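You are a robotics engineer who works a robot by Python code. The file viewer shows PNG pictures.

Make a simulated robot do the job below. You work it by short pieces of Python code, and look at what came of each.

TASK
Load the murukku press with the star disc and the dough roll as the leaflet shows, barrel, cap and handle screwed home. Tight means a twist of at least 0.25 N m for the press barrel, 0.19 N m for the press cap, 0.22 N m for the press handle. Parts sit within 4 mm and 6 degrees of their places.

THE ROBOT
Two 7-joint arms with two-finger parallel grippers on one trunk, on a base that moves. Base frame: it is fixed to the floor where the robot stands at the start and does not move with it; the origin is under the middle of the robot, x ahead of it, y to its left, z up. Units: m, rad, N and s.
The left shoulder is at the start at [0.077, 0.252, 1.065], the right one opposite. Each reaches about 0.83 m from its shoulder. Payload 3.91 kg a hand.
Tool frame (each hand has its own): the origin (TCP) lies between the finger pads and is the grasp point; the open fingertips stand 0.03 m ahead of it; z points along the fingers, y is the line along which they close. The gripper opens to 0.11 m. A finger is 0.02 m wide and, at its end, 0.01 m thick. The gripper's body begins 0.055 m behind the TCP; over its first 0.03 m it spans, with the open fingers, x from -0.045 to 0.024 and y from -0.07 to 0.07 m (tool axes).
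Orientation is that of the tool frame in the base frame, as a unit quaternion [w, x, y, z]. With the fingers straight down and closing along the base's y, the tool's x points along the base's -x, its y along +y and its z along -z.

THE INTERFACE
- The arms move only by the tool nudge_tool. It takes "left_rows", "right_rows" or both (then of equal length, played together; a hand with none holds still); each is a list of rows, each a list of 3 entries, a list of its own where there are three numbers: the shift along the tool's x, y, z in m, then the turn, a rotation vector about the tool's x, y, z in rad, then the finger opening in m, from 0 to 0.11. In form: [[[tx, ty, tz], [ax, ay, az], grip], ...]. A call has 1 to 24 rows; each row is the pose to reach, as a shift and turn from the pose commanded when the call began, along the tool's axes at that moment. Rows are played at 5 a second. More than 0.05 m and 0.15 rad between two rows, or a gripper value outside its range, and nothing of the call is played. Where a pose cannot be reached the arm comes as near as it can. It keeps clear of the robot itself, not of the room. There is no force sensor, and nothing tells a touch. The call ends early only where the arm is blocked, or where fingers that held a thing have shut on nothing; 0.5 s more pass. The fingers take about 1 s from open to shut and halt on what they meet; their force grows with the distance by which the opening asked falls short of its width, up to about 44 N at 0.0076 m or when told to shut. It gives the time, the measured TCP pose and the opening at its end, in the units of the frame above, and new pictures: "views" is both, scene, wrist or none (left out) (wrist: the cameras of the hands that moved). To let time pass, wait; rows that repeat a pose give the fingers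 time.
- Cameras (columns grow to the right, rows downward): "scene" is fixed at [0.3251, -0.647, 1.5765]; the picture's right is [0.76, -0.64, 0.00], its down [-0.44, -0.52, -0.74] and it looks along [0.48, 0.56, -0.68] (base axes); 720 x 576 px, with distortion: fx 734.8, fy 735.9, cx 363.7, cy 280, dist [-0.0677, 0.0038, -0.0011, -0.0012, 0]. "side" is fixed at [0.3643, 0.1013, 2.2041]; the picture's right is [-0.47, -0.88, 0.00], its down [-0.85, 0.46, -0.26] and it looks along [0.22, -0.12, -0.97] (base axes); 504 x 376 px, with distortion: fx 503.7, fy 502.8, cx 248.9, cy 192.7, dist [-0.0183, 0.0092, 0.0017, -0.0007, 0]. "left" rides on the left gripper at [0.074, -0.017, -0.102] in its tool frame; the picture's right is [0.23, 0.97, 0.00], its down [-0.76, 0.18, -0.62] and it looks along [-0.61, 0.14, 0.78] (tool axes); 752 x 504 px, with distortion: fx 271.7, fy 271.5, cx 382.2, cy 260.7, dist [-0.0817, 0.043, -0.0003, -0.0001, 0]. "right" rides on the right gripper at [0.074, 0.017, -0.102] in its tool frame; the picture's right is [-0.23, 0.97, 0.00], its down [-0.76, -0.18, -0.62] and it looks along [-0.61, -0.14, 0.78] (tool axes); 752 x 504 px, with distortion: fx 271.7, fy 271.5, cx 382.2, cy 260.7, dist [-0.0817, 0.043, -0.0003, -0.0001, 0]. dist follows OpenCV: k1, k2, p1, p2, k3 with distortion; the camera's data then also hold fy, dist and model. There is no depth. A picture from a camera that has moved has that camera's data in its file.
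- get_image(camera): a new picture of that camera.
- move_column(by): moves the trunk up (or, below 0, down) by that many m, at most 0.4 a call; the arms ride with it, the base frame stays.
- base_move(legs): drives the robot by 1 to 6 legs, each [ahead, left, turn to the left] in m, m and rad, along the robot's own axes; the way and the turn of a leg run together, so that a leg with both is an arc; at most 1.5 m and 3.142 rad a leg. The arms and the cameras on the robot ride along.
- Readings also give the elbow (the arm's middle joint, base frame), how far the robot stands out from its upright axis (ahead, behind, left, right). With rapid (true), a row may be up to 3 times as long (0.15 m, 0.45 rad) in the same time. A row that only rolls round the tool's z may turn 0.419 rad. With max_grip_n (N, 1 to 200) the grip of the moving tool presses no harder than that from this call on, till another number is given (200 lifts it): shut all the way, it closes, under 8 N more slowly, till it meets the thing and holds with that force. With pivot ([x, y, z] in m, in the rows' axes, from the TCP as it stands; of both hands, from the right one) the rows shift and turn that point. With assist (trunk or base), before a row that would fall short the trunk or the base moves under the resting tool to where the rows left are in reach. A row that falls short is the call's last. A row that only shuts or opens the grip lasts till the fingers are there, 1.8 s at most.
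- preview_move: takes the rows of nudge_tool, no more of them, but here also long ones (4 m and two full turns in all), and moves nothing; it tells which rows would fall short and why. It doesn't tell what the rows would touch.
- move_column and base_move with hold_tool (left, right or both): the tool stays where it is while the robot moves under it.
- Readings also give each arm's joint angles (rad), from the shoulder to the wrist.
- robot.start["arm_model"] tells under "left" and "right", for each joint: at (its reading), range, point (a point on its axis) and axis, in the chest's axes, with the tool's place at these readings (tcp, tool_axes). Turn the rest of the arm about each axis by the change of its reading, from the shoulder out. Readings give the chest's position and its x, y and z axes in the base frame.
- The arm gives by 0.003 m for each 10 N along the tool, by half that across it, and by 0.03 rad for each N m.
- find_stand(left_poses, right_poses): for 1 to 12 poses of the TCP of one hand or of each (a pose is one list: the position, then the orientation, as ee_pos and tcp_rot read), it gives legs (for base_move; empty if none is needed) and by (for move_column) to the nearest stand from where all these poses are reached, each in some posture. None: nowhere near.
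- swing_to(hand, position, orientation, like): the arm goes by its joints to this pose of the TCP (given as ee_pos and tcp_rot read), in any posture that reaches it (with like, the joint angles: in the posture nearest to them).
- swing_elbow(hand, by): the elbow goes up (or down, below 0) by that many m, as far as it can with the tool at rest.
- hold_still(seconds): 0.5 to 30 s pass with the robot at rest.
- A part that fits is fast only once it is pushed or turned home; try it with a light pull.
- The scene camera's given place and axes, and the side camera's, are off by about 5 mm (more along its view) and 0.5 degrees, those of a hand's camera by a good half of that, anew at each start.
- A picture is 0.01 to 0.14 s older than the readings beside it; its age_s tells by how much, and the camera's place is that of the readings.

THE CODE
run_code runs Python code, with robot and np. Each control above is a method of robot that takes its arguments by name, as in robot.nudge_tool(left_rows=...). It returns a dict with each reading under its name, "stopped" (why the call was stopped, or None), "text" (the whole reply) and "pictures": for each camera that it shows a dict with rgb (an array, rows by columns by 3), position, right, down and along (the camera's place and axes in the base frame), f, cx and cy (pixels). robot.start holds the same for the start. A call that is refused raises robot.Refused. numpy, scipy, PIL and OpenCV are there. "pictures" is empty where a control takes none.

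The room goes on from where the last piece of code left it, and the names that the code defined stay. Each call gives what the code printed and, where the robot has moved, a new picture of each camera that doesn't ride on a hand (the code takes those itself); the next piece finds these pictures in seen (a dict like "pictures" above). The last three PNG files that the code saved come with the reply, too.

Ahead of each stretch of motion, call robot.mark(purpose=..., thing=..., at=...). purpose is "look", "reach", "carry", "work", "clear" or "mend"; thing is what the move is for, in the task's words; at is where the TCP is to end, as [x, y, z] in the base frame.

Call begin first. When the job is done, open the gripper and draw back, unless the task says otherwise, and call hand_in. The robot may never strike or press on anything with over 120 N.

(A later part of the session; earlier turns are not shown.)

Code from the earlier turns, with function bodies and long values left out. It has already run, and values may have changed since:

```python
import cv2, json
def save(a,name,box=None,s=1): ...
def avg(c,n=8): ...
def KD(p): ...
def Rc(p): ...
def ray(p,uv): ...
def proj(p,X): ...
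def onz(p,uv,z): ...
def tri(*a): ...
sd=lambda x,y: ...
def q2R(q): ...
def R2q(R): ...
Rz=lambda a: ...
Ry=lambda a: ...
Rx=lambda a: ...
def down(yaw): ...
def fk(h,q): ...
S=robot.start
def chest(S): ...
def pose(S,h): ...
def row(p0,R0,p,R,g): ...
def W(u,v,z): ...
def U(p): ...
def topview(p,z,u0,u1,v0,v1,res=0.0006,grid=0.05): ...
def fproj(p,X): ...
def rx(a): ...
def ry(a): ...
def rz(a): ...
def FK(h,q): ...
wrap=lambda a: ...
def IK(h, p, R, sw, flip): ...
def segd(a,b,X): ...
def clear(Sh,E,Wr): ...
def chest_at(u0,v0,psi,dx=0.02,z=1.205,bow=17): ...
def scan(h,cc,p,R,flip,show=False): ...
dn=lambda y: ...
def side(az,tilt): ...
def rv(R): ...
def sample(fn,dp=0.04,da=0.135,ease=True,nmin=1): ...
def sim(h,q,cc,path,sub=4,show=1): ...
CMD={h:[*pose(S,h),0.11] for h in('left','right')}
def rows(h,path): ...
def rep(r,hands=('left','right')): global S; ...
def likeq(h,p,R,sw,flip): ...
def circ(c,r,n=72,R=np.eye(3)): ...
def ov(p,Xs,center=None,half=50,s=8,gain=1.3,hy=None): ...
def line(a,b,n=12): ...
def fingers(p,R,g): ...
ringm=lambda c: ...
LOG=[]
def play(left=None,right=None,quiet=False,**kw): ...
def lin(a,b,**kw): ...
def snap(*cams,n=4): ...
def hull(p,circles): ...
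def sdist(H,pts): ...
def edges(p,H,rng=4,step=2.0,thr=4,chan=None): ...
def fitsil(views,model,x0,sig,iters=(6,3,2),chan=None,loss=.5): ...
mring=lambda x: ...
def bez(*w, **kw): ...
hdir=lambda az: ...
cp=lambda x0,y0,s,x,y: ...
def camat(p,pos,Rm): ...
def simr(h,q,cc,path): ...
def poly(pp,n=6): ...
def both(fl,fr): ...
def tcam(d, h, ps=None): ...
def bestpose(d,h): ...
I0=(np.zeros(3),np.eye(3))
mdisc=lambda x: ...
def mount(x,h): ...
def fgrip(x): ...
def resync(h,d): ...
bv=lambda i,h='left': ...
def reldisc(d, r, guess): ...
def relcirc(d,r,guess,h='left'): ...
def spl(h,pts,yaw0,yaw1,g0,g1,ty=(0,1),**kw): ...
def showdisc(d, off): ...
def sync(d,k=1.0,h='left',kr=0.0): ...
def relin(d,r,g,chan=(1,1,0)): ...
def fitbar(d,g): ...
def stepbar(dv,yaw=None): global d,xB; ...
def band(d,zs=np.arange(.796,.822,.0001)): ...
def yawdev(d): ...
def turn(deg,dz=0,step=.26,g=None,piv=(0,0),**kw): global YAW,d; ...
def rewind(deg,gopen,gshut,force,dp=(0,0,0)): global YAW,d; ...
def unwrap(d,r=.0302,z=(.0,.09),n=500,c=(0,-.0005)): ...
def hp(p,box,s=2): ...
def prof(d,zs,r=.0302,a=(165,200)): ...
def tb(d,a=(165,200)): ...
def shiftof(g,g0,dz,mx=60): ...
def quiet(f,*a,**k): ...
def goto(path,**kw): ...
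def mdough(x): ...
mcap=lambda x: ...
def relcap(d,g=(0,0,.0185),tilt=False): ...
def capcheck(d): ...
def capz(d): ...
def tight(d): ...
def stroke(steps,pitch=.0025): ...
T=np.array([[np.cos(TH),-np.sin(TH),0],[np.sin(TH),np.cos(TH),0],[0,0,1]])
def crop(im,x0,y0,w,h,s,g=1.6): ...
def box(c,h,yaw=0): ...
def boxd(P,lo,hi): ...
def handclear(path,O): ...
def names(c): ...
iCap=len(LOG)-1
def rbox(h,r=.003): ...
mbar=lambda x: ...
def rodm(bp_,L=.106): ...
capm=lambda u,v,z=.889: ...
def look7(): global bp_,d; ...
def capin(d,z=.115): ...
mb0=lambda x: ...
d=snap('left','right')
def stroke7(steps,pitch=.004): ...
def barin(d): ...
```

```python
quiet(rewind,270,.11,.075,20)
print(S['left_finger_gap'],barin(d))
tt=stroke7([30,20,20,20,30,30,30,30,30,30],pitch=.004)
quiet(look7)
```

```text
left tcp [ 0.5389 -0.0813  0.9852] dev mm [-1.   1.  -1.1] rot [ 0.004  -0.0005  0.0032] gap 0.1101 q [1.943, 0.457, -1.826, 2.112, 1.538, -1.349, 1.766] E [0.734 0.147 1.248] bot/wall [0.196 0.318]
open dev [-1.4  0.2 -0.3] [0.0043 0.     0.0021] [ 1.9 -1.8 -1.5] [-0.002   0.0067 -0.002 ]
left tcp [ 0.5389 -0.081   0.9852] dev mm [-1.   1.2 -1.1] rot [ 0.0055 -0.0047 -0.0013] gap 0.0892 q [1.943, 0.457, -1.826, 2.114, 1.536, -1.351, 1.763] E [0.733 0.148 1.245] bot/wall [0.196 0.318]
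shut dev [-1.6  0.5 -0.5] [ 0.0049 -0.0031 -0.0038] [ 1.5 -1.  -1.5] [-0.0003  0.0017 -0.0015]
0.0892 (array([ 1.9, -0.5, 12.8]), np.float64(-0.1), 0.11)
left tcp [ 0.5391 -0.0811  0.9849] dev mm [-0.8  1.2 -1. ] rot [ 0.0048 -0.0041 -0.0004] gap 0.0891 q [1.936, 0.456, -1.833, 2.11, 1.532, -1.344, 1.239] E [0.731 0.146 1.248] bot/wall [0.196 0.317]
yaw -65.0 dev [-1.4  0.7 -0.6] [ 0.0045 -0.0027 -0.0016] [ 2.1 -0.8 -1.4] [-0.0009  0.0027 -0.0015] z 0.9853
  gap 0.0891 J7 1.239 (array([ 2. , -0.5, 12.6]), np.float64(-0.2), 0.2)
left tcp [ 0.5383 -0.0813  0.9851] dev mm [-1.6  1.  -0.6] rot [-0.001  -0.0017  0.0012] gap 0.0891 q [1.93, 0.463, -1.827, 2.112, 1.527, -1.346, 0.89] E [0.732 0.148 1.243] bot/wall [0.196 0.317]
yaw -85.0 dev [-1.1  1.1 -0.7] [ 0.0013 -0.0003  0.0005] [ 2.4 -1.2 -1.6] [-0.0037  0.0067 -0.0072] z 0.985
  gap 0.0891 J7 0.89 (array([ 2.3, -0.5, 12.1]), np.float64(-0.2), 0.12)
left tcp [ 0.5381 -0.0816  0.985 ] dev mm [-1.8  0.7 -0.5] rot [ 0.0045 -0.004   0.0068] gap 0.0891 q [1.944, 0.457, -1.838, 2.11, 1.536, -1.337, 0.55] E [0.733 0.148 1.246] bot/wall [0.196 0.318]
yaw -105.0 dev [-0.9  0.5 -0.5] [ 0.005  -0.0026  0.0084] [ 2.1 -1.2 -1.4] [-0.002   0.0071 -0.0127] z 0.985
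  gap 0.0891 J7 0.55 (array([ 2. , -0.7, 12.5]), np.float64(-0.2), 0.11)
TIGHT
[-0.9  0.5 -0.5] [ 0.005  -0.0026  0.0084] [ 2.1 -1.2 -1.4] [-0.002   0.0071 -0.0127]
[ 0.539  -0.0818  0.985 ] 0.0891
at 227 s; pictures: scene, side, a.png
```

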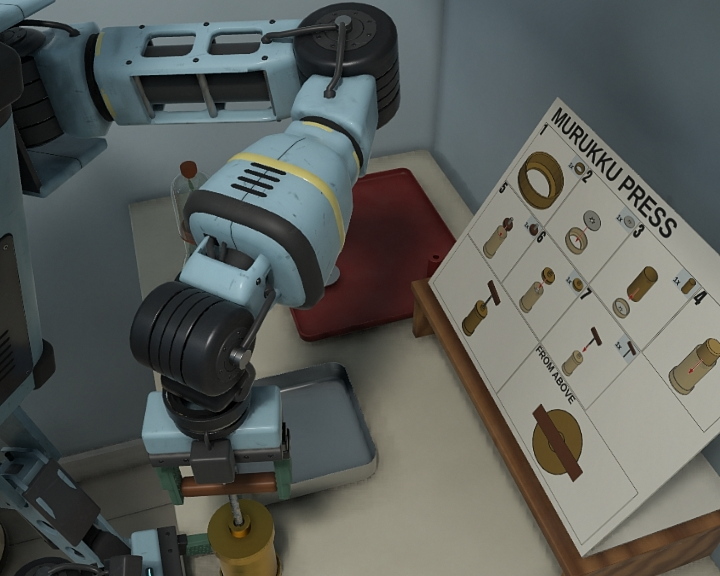

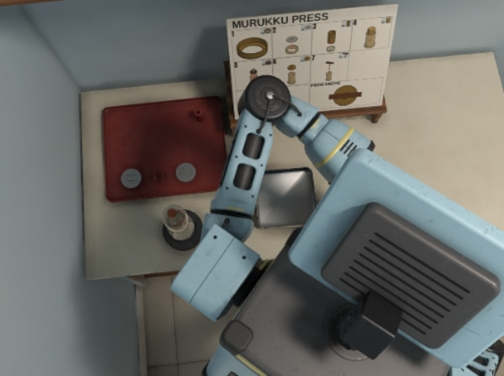

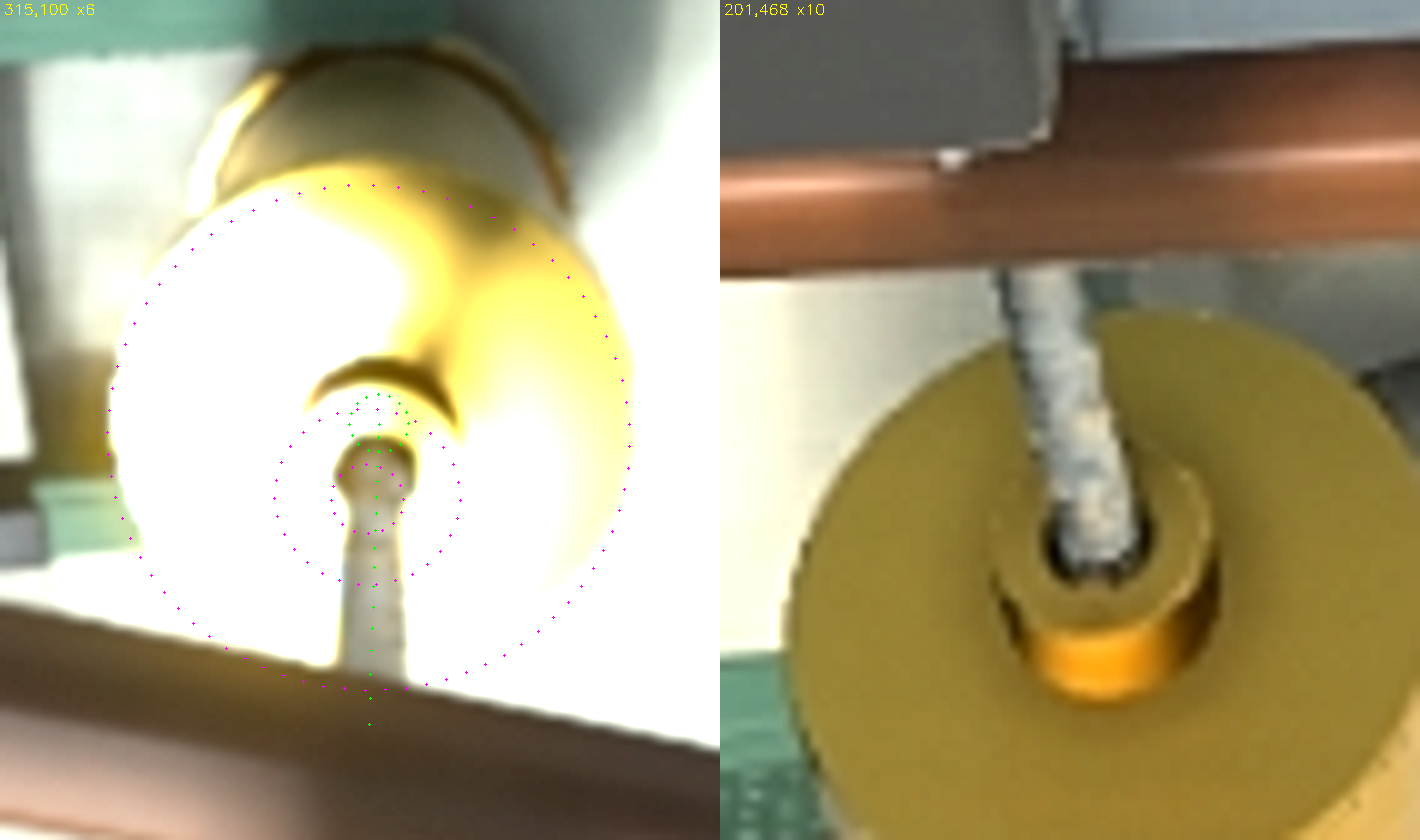

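```python
quiet(turn,10,0);print(S['left_finger_gap'],barin(d))
save(np.vstack([np.hstack([x['left']['rgb'],x['right']['rgb']]) for x in (LOG[iCap],LOG[-1])]),'a.png')
print(U(CMD['right'][0]),T.T@CMD['right'][1],S['right_finger_gap'],S['right_joint angles'],U(S['right_elbow']))
```

```text
left tcp [ 0.538  -0.0816  0.985 ] dev mm [-1.9  0.6 -0.5] rot [ 0.0028 -0.0029  0.0121] gap 0.0891 q [1.941, 0.457, -1.834, 2.11, 1.534, -1.34, 0.38] E [0.733 0.148 1.246] bot/wall [0.196 0.317]
yaw -115.0 dev [-0.8  0.6  0.1] [ 0.004  -0.0022  0.0125] [ 2.3 -0.7 -1.4] [-0.0013  0.0047 -0.016 ] z 0.9856
0.0891 (array([ 2.1,  0. , 12.4]), np.float64(-0.2), 0.13)
[ 0.517  -0.0802  0.8009] [[ 0.2079 -0.      0.9781]
 [ 0.     -1.     -0.    ]
 [ 0.9781 -0.     -0.2079]] 0.0654 [0.923, 0.358, -1.885, 1.737, -0.988, -0.969, -1.318] [ 0.1687 -0.3083  0.9637]
at 228 s; pictures: scene, side, a.png
```

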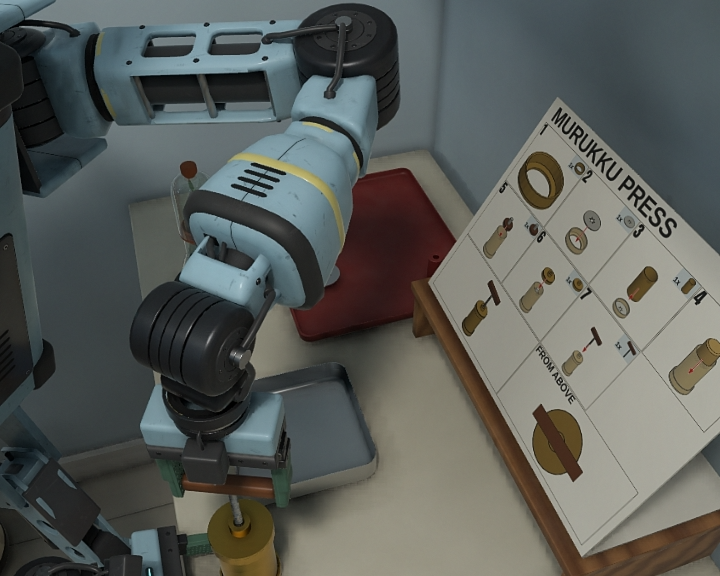

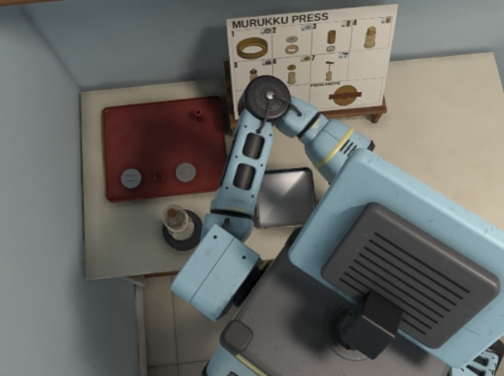

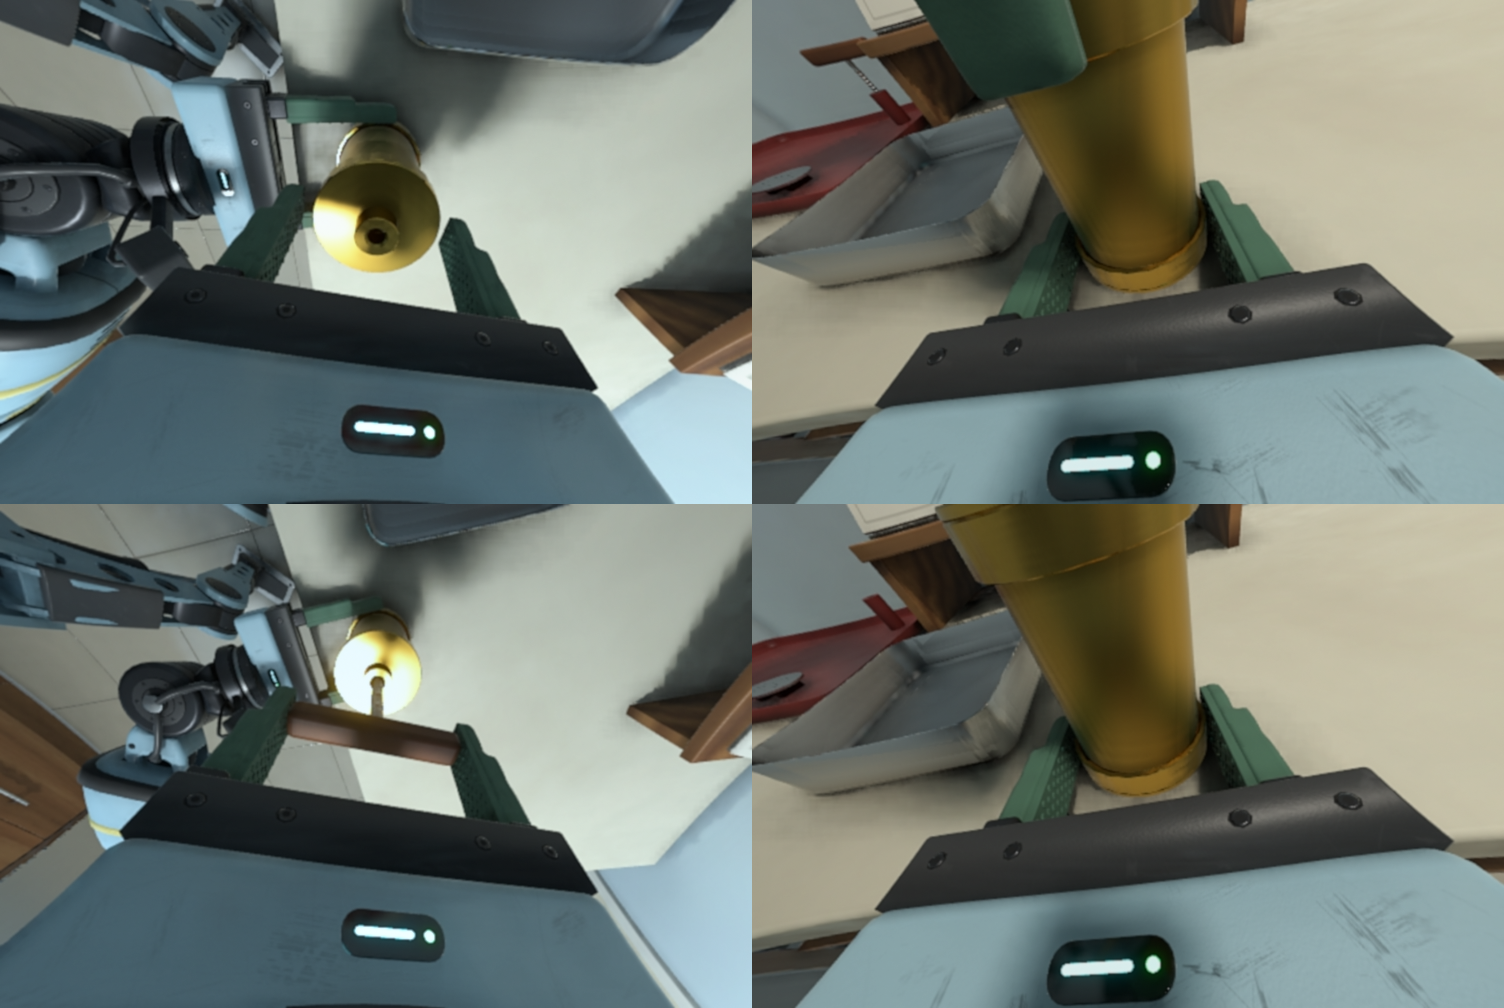

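```python
pl,Rl,_=CMD['left'];pr,Rr,_=CMD['right']
Lp=[(pl+W(*x),Rl,.11) for x in[(0,0,.02),(0,.004,.05),(.005,.03,.075),(.012,.07,.085),(.016,.10,.087)]]
Rp=[(pr+W(*x),Rr,.084) for x in[(-.012,0,.003),(-.04,0,.01),(-.07,-.005,.022),(-.09,-.015,.035)]]
t1=robot.preview_move(left_rows=rows('left',Lp))['text'];t2=robot.preview_move(right_rows=rows('right',Rp))['text'];print(t1,t2,simr('left',S['left_joint angles'],chest(S),Lp))
assert t1.startswith('every') and t2.startswith('every')
robot.mark(purpose='clear',thing='press handle',at=list(Lp[-1][0]))
quiet(play,left=[(pl,Rl,.11)]);d=snap('left','right');print(*yawdev(d),barin(d),S['left_finger_gap'])
assert S['left_finger_gap']>.105
quiet(play,left=Lp)
d1=snap('scene','left','right')
robot.mark(purpose='clear',thing='murukku press',at=list(Rp[-1][0]))
quiet(play,right=[(pr,Rr,.084)]);print(S['right_finger_gap']);assert S['right_finger_gap']>.08
quiet(play,right=Rp)
d=snap('scene','left','right','side')
save(np.hstack([d['left']['rgb'],d['right']['rgb']]),'a.png')
save(np.hstack([crop(x['scene']['rgb'],160,440,160,136,5,1.6) for x in(d1,d)]),'b.png')
st=robot.start['pictures']
save(np.vstack([np.hstack([st['scene']['rgb'],d['scene']['rgb']]),np.hstack([cv2.resize(x,(720,537)) for x in(st['side']['rgb'],d['side']['rgb'])])]),'c.png')
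```

```text
every row is in reach every row is in reach (array([ 2.1229,  0.7836, -1.7166,  2.4238,  1.7427, -1.4582,  0.3377]), 'bot 0.189 wall 0.317 lim 0.09 err 0.000', array([0.75, 0.26, 1.29]))
left tcp [ 0.5381 -0.0816  0.985 ] dev mm [-1.8  0.7 -0.5] rot [ 0.0013 -0.0043 -0.0031] gap 0.1099 q [1.941, 0.457, -1.834, 2.11, 1.534, -1.34, 0.365] E [0.733 0.148 1.246] bot/wall [0.196 0.318]
snap 139 left cam in read [ 0.0732 -0.0163 -0.1039] in cmd [ 0.0727 -0.0184 -0.1036] in fk [ 0.0735 -0.0186 -0.1032]
snap 139 right cam in read [ 0.0734  0.0166 -0.1039] in cmd [ 0.0728  0.017  -0.1007] in fk [ 0.0727  0.0152 -0.1045]
[-1.1  0.3  0.1] [ 0.0037 -0.0027 -0.0024] [ 2.5 -1.1 -1.4] [-0.0028  0.0036 -0.001 ] (array([ 2.1, -0.7, 12.5]), np.float64(-1.7), 0.18) 0.1099
left tcp [0.5545 0.0205 1.0742] dev mm [-1.4  2.8  1.7] rot [-0.0001 -0.0028 -0.0031] gap 0.1099 q [2.138, 0.787, -1.723, 2.433, 1.751, -1.454, 0.34] E [0.747 0.258 1.295] bot/wall [0.19  0.318]
snap 140 left cam in read [ 0.0739 -0.0177 -0.1018] in cmd [ 0.0757 -0.0202 -0.1035] in fk [ 0.0742 -0.0183 -0.1019]
snap 140 right cam in read [ 0.0732  0.0165 -0.1041] in cmd [ 0.0727  0.017  -0.1008] in fk [ 0.0729  0.0153 -0.1046]
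right tcp [ 0.5197 -0.0812  0.7998] dev mm [ 2.7 -1.  -1.1] rot [-0.002   0.0023  0.0005] gap 0.0836 q [0.932, 0.363, -1.888, 1.742, -0.99, -0.955, -1.316] E [ 0.165 -0.306  0.964] bot/wall [0.42  0.686]
0.0836
right tcp [ 0.4303 -0.0973  0.8332] dev mm [ 3.3 -2.1 -2.7] rot [-0.0023  0.0038  0.0002] gap 0.0836 q [0.913, 0.593, -1.97, 2.042, -1.077, -1.049, -1.375] E [ 0.099 -0.345  0.985] bot/wall [0.48  0.694]
snap 141 left cam in read [ 0.074  -0.0177 -0.1018] in cmd [ 0.0752 -0.02   -0.1034] in fk [ 0.0741 -0.0181 -0.1015]
snap 141 right cam in read [ 0.0735  0.0145 -0.1037] in cmd [ 0.072   0.0164 -0.0995] in fk [ 0.0729  0.0153 -0.1047]
at 232 s; pictures: scene, side, a.png, b.png, c.png
```

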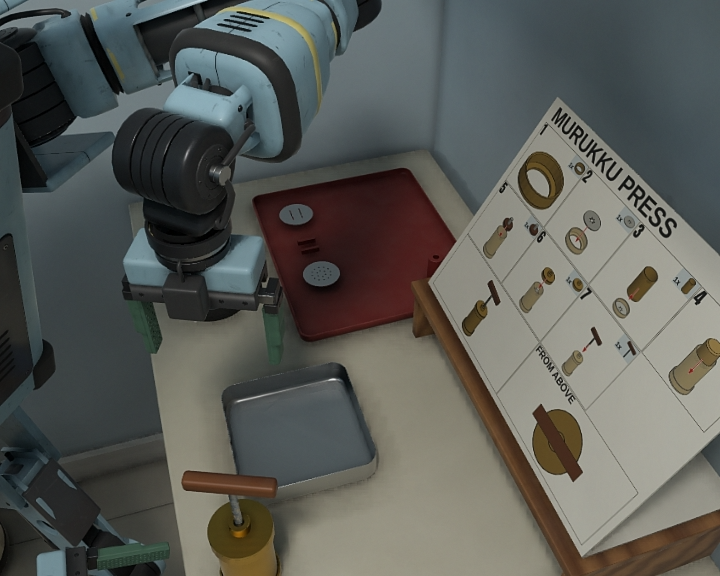

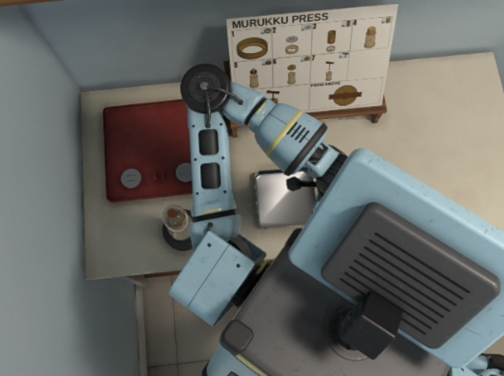

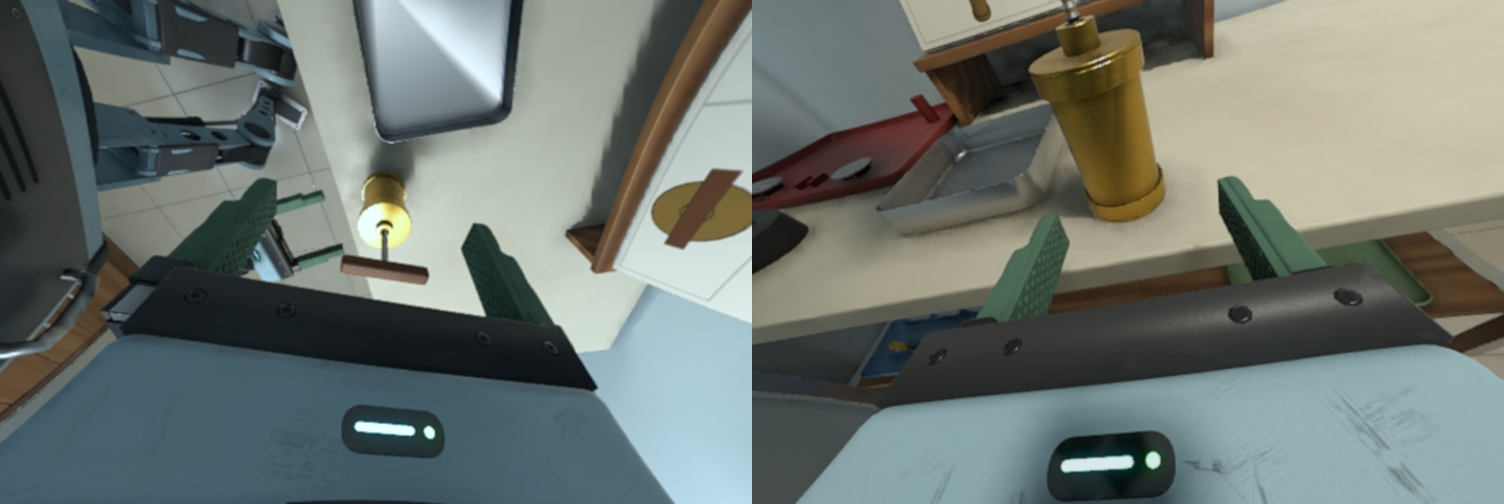

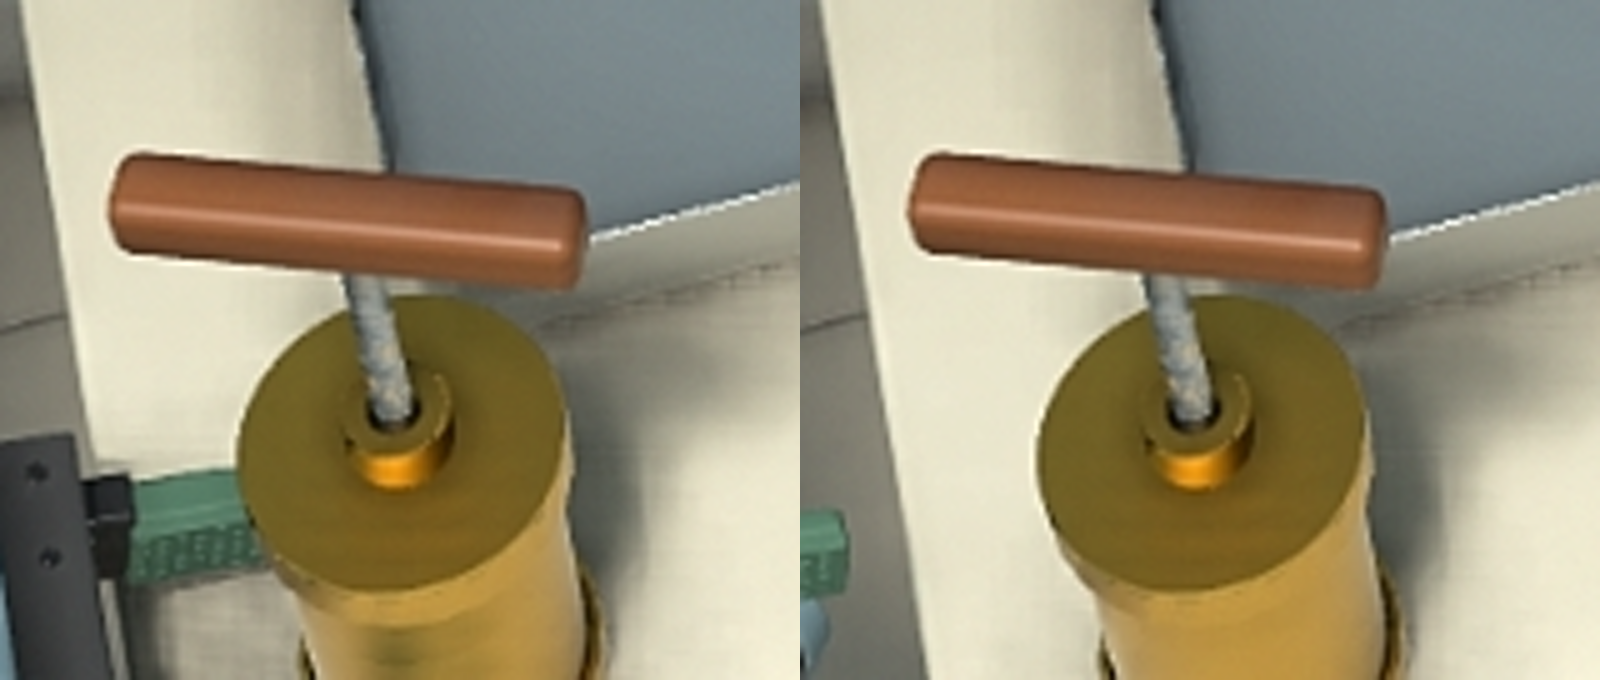

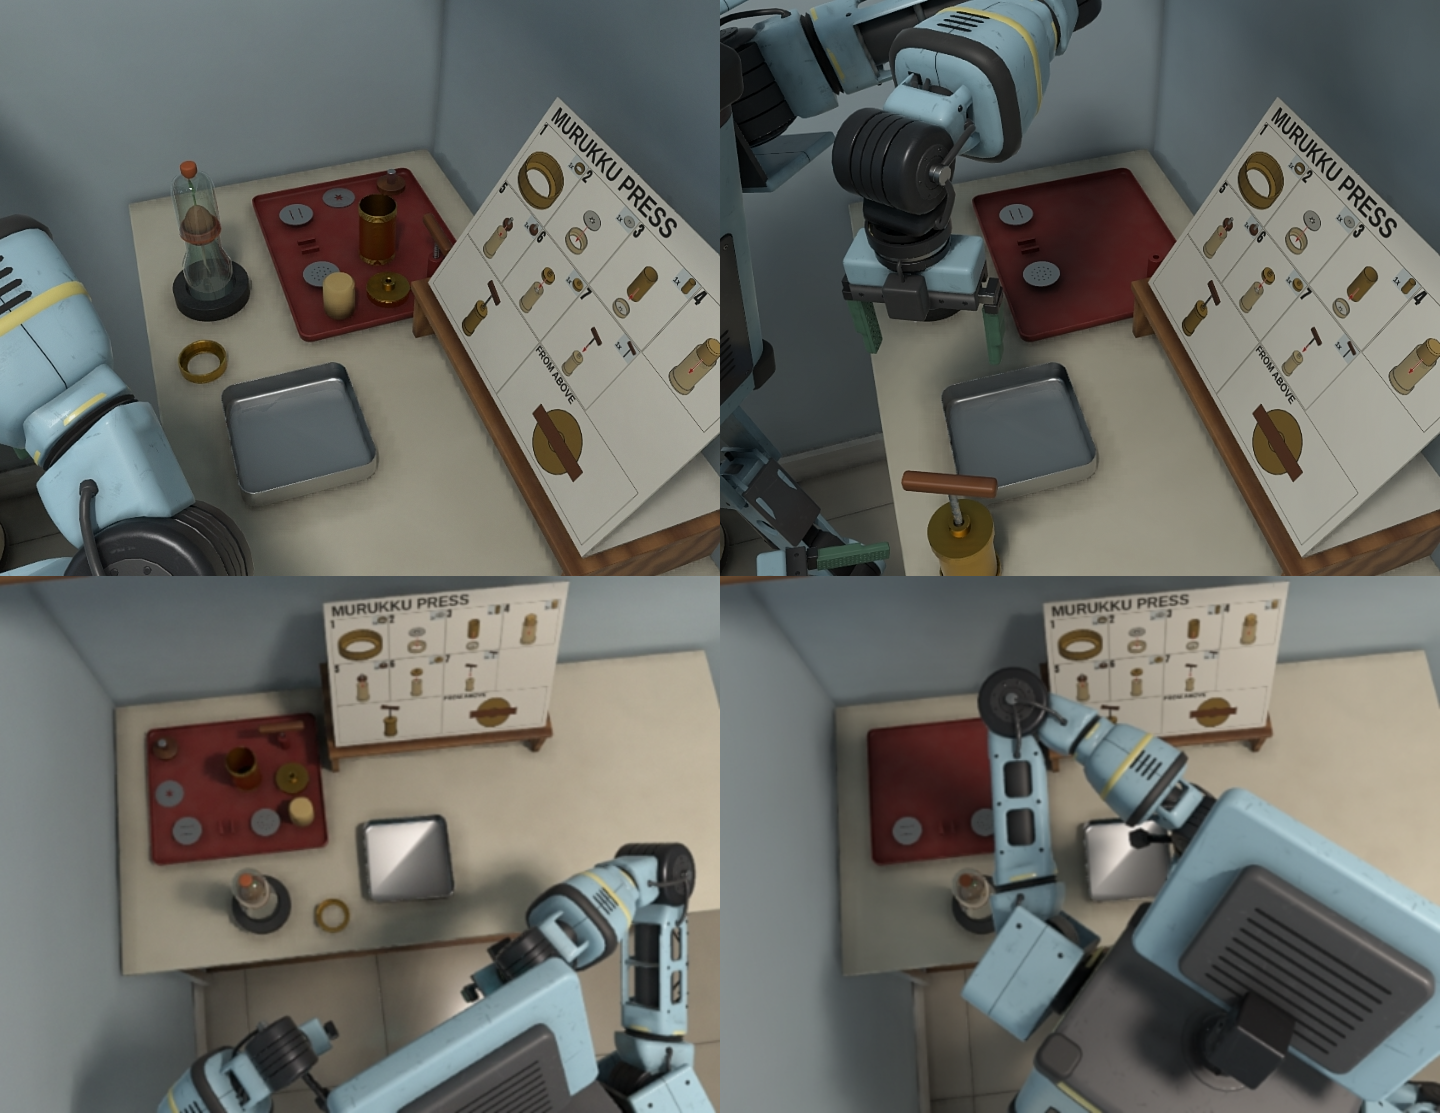

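Request:
hand_in()

```text
Handed in.
```

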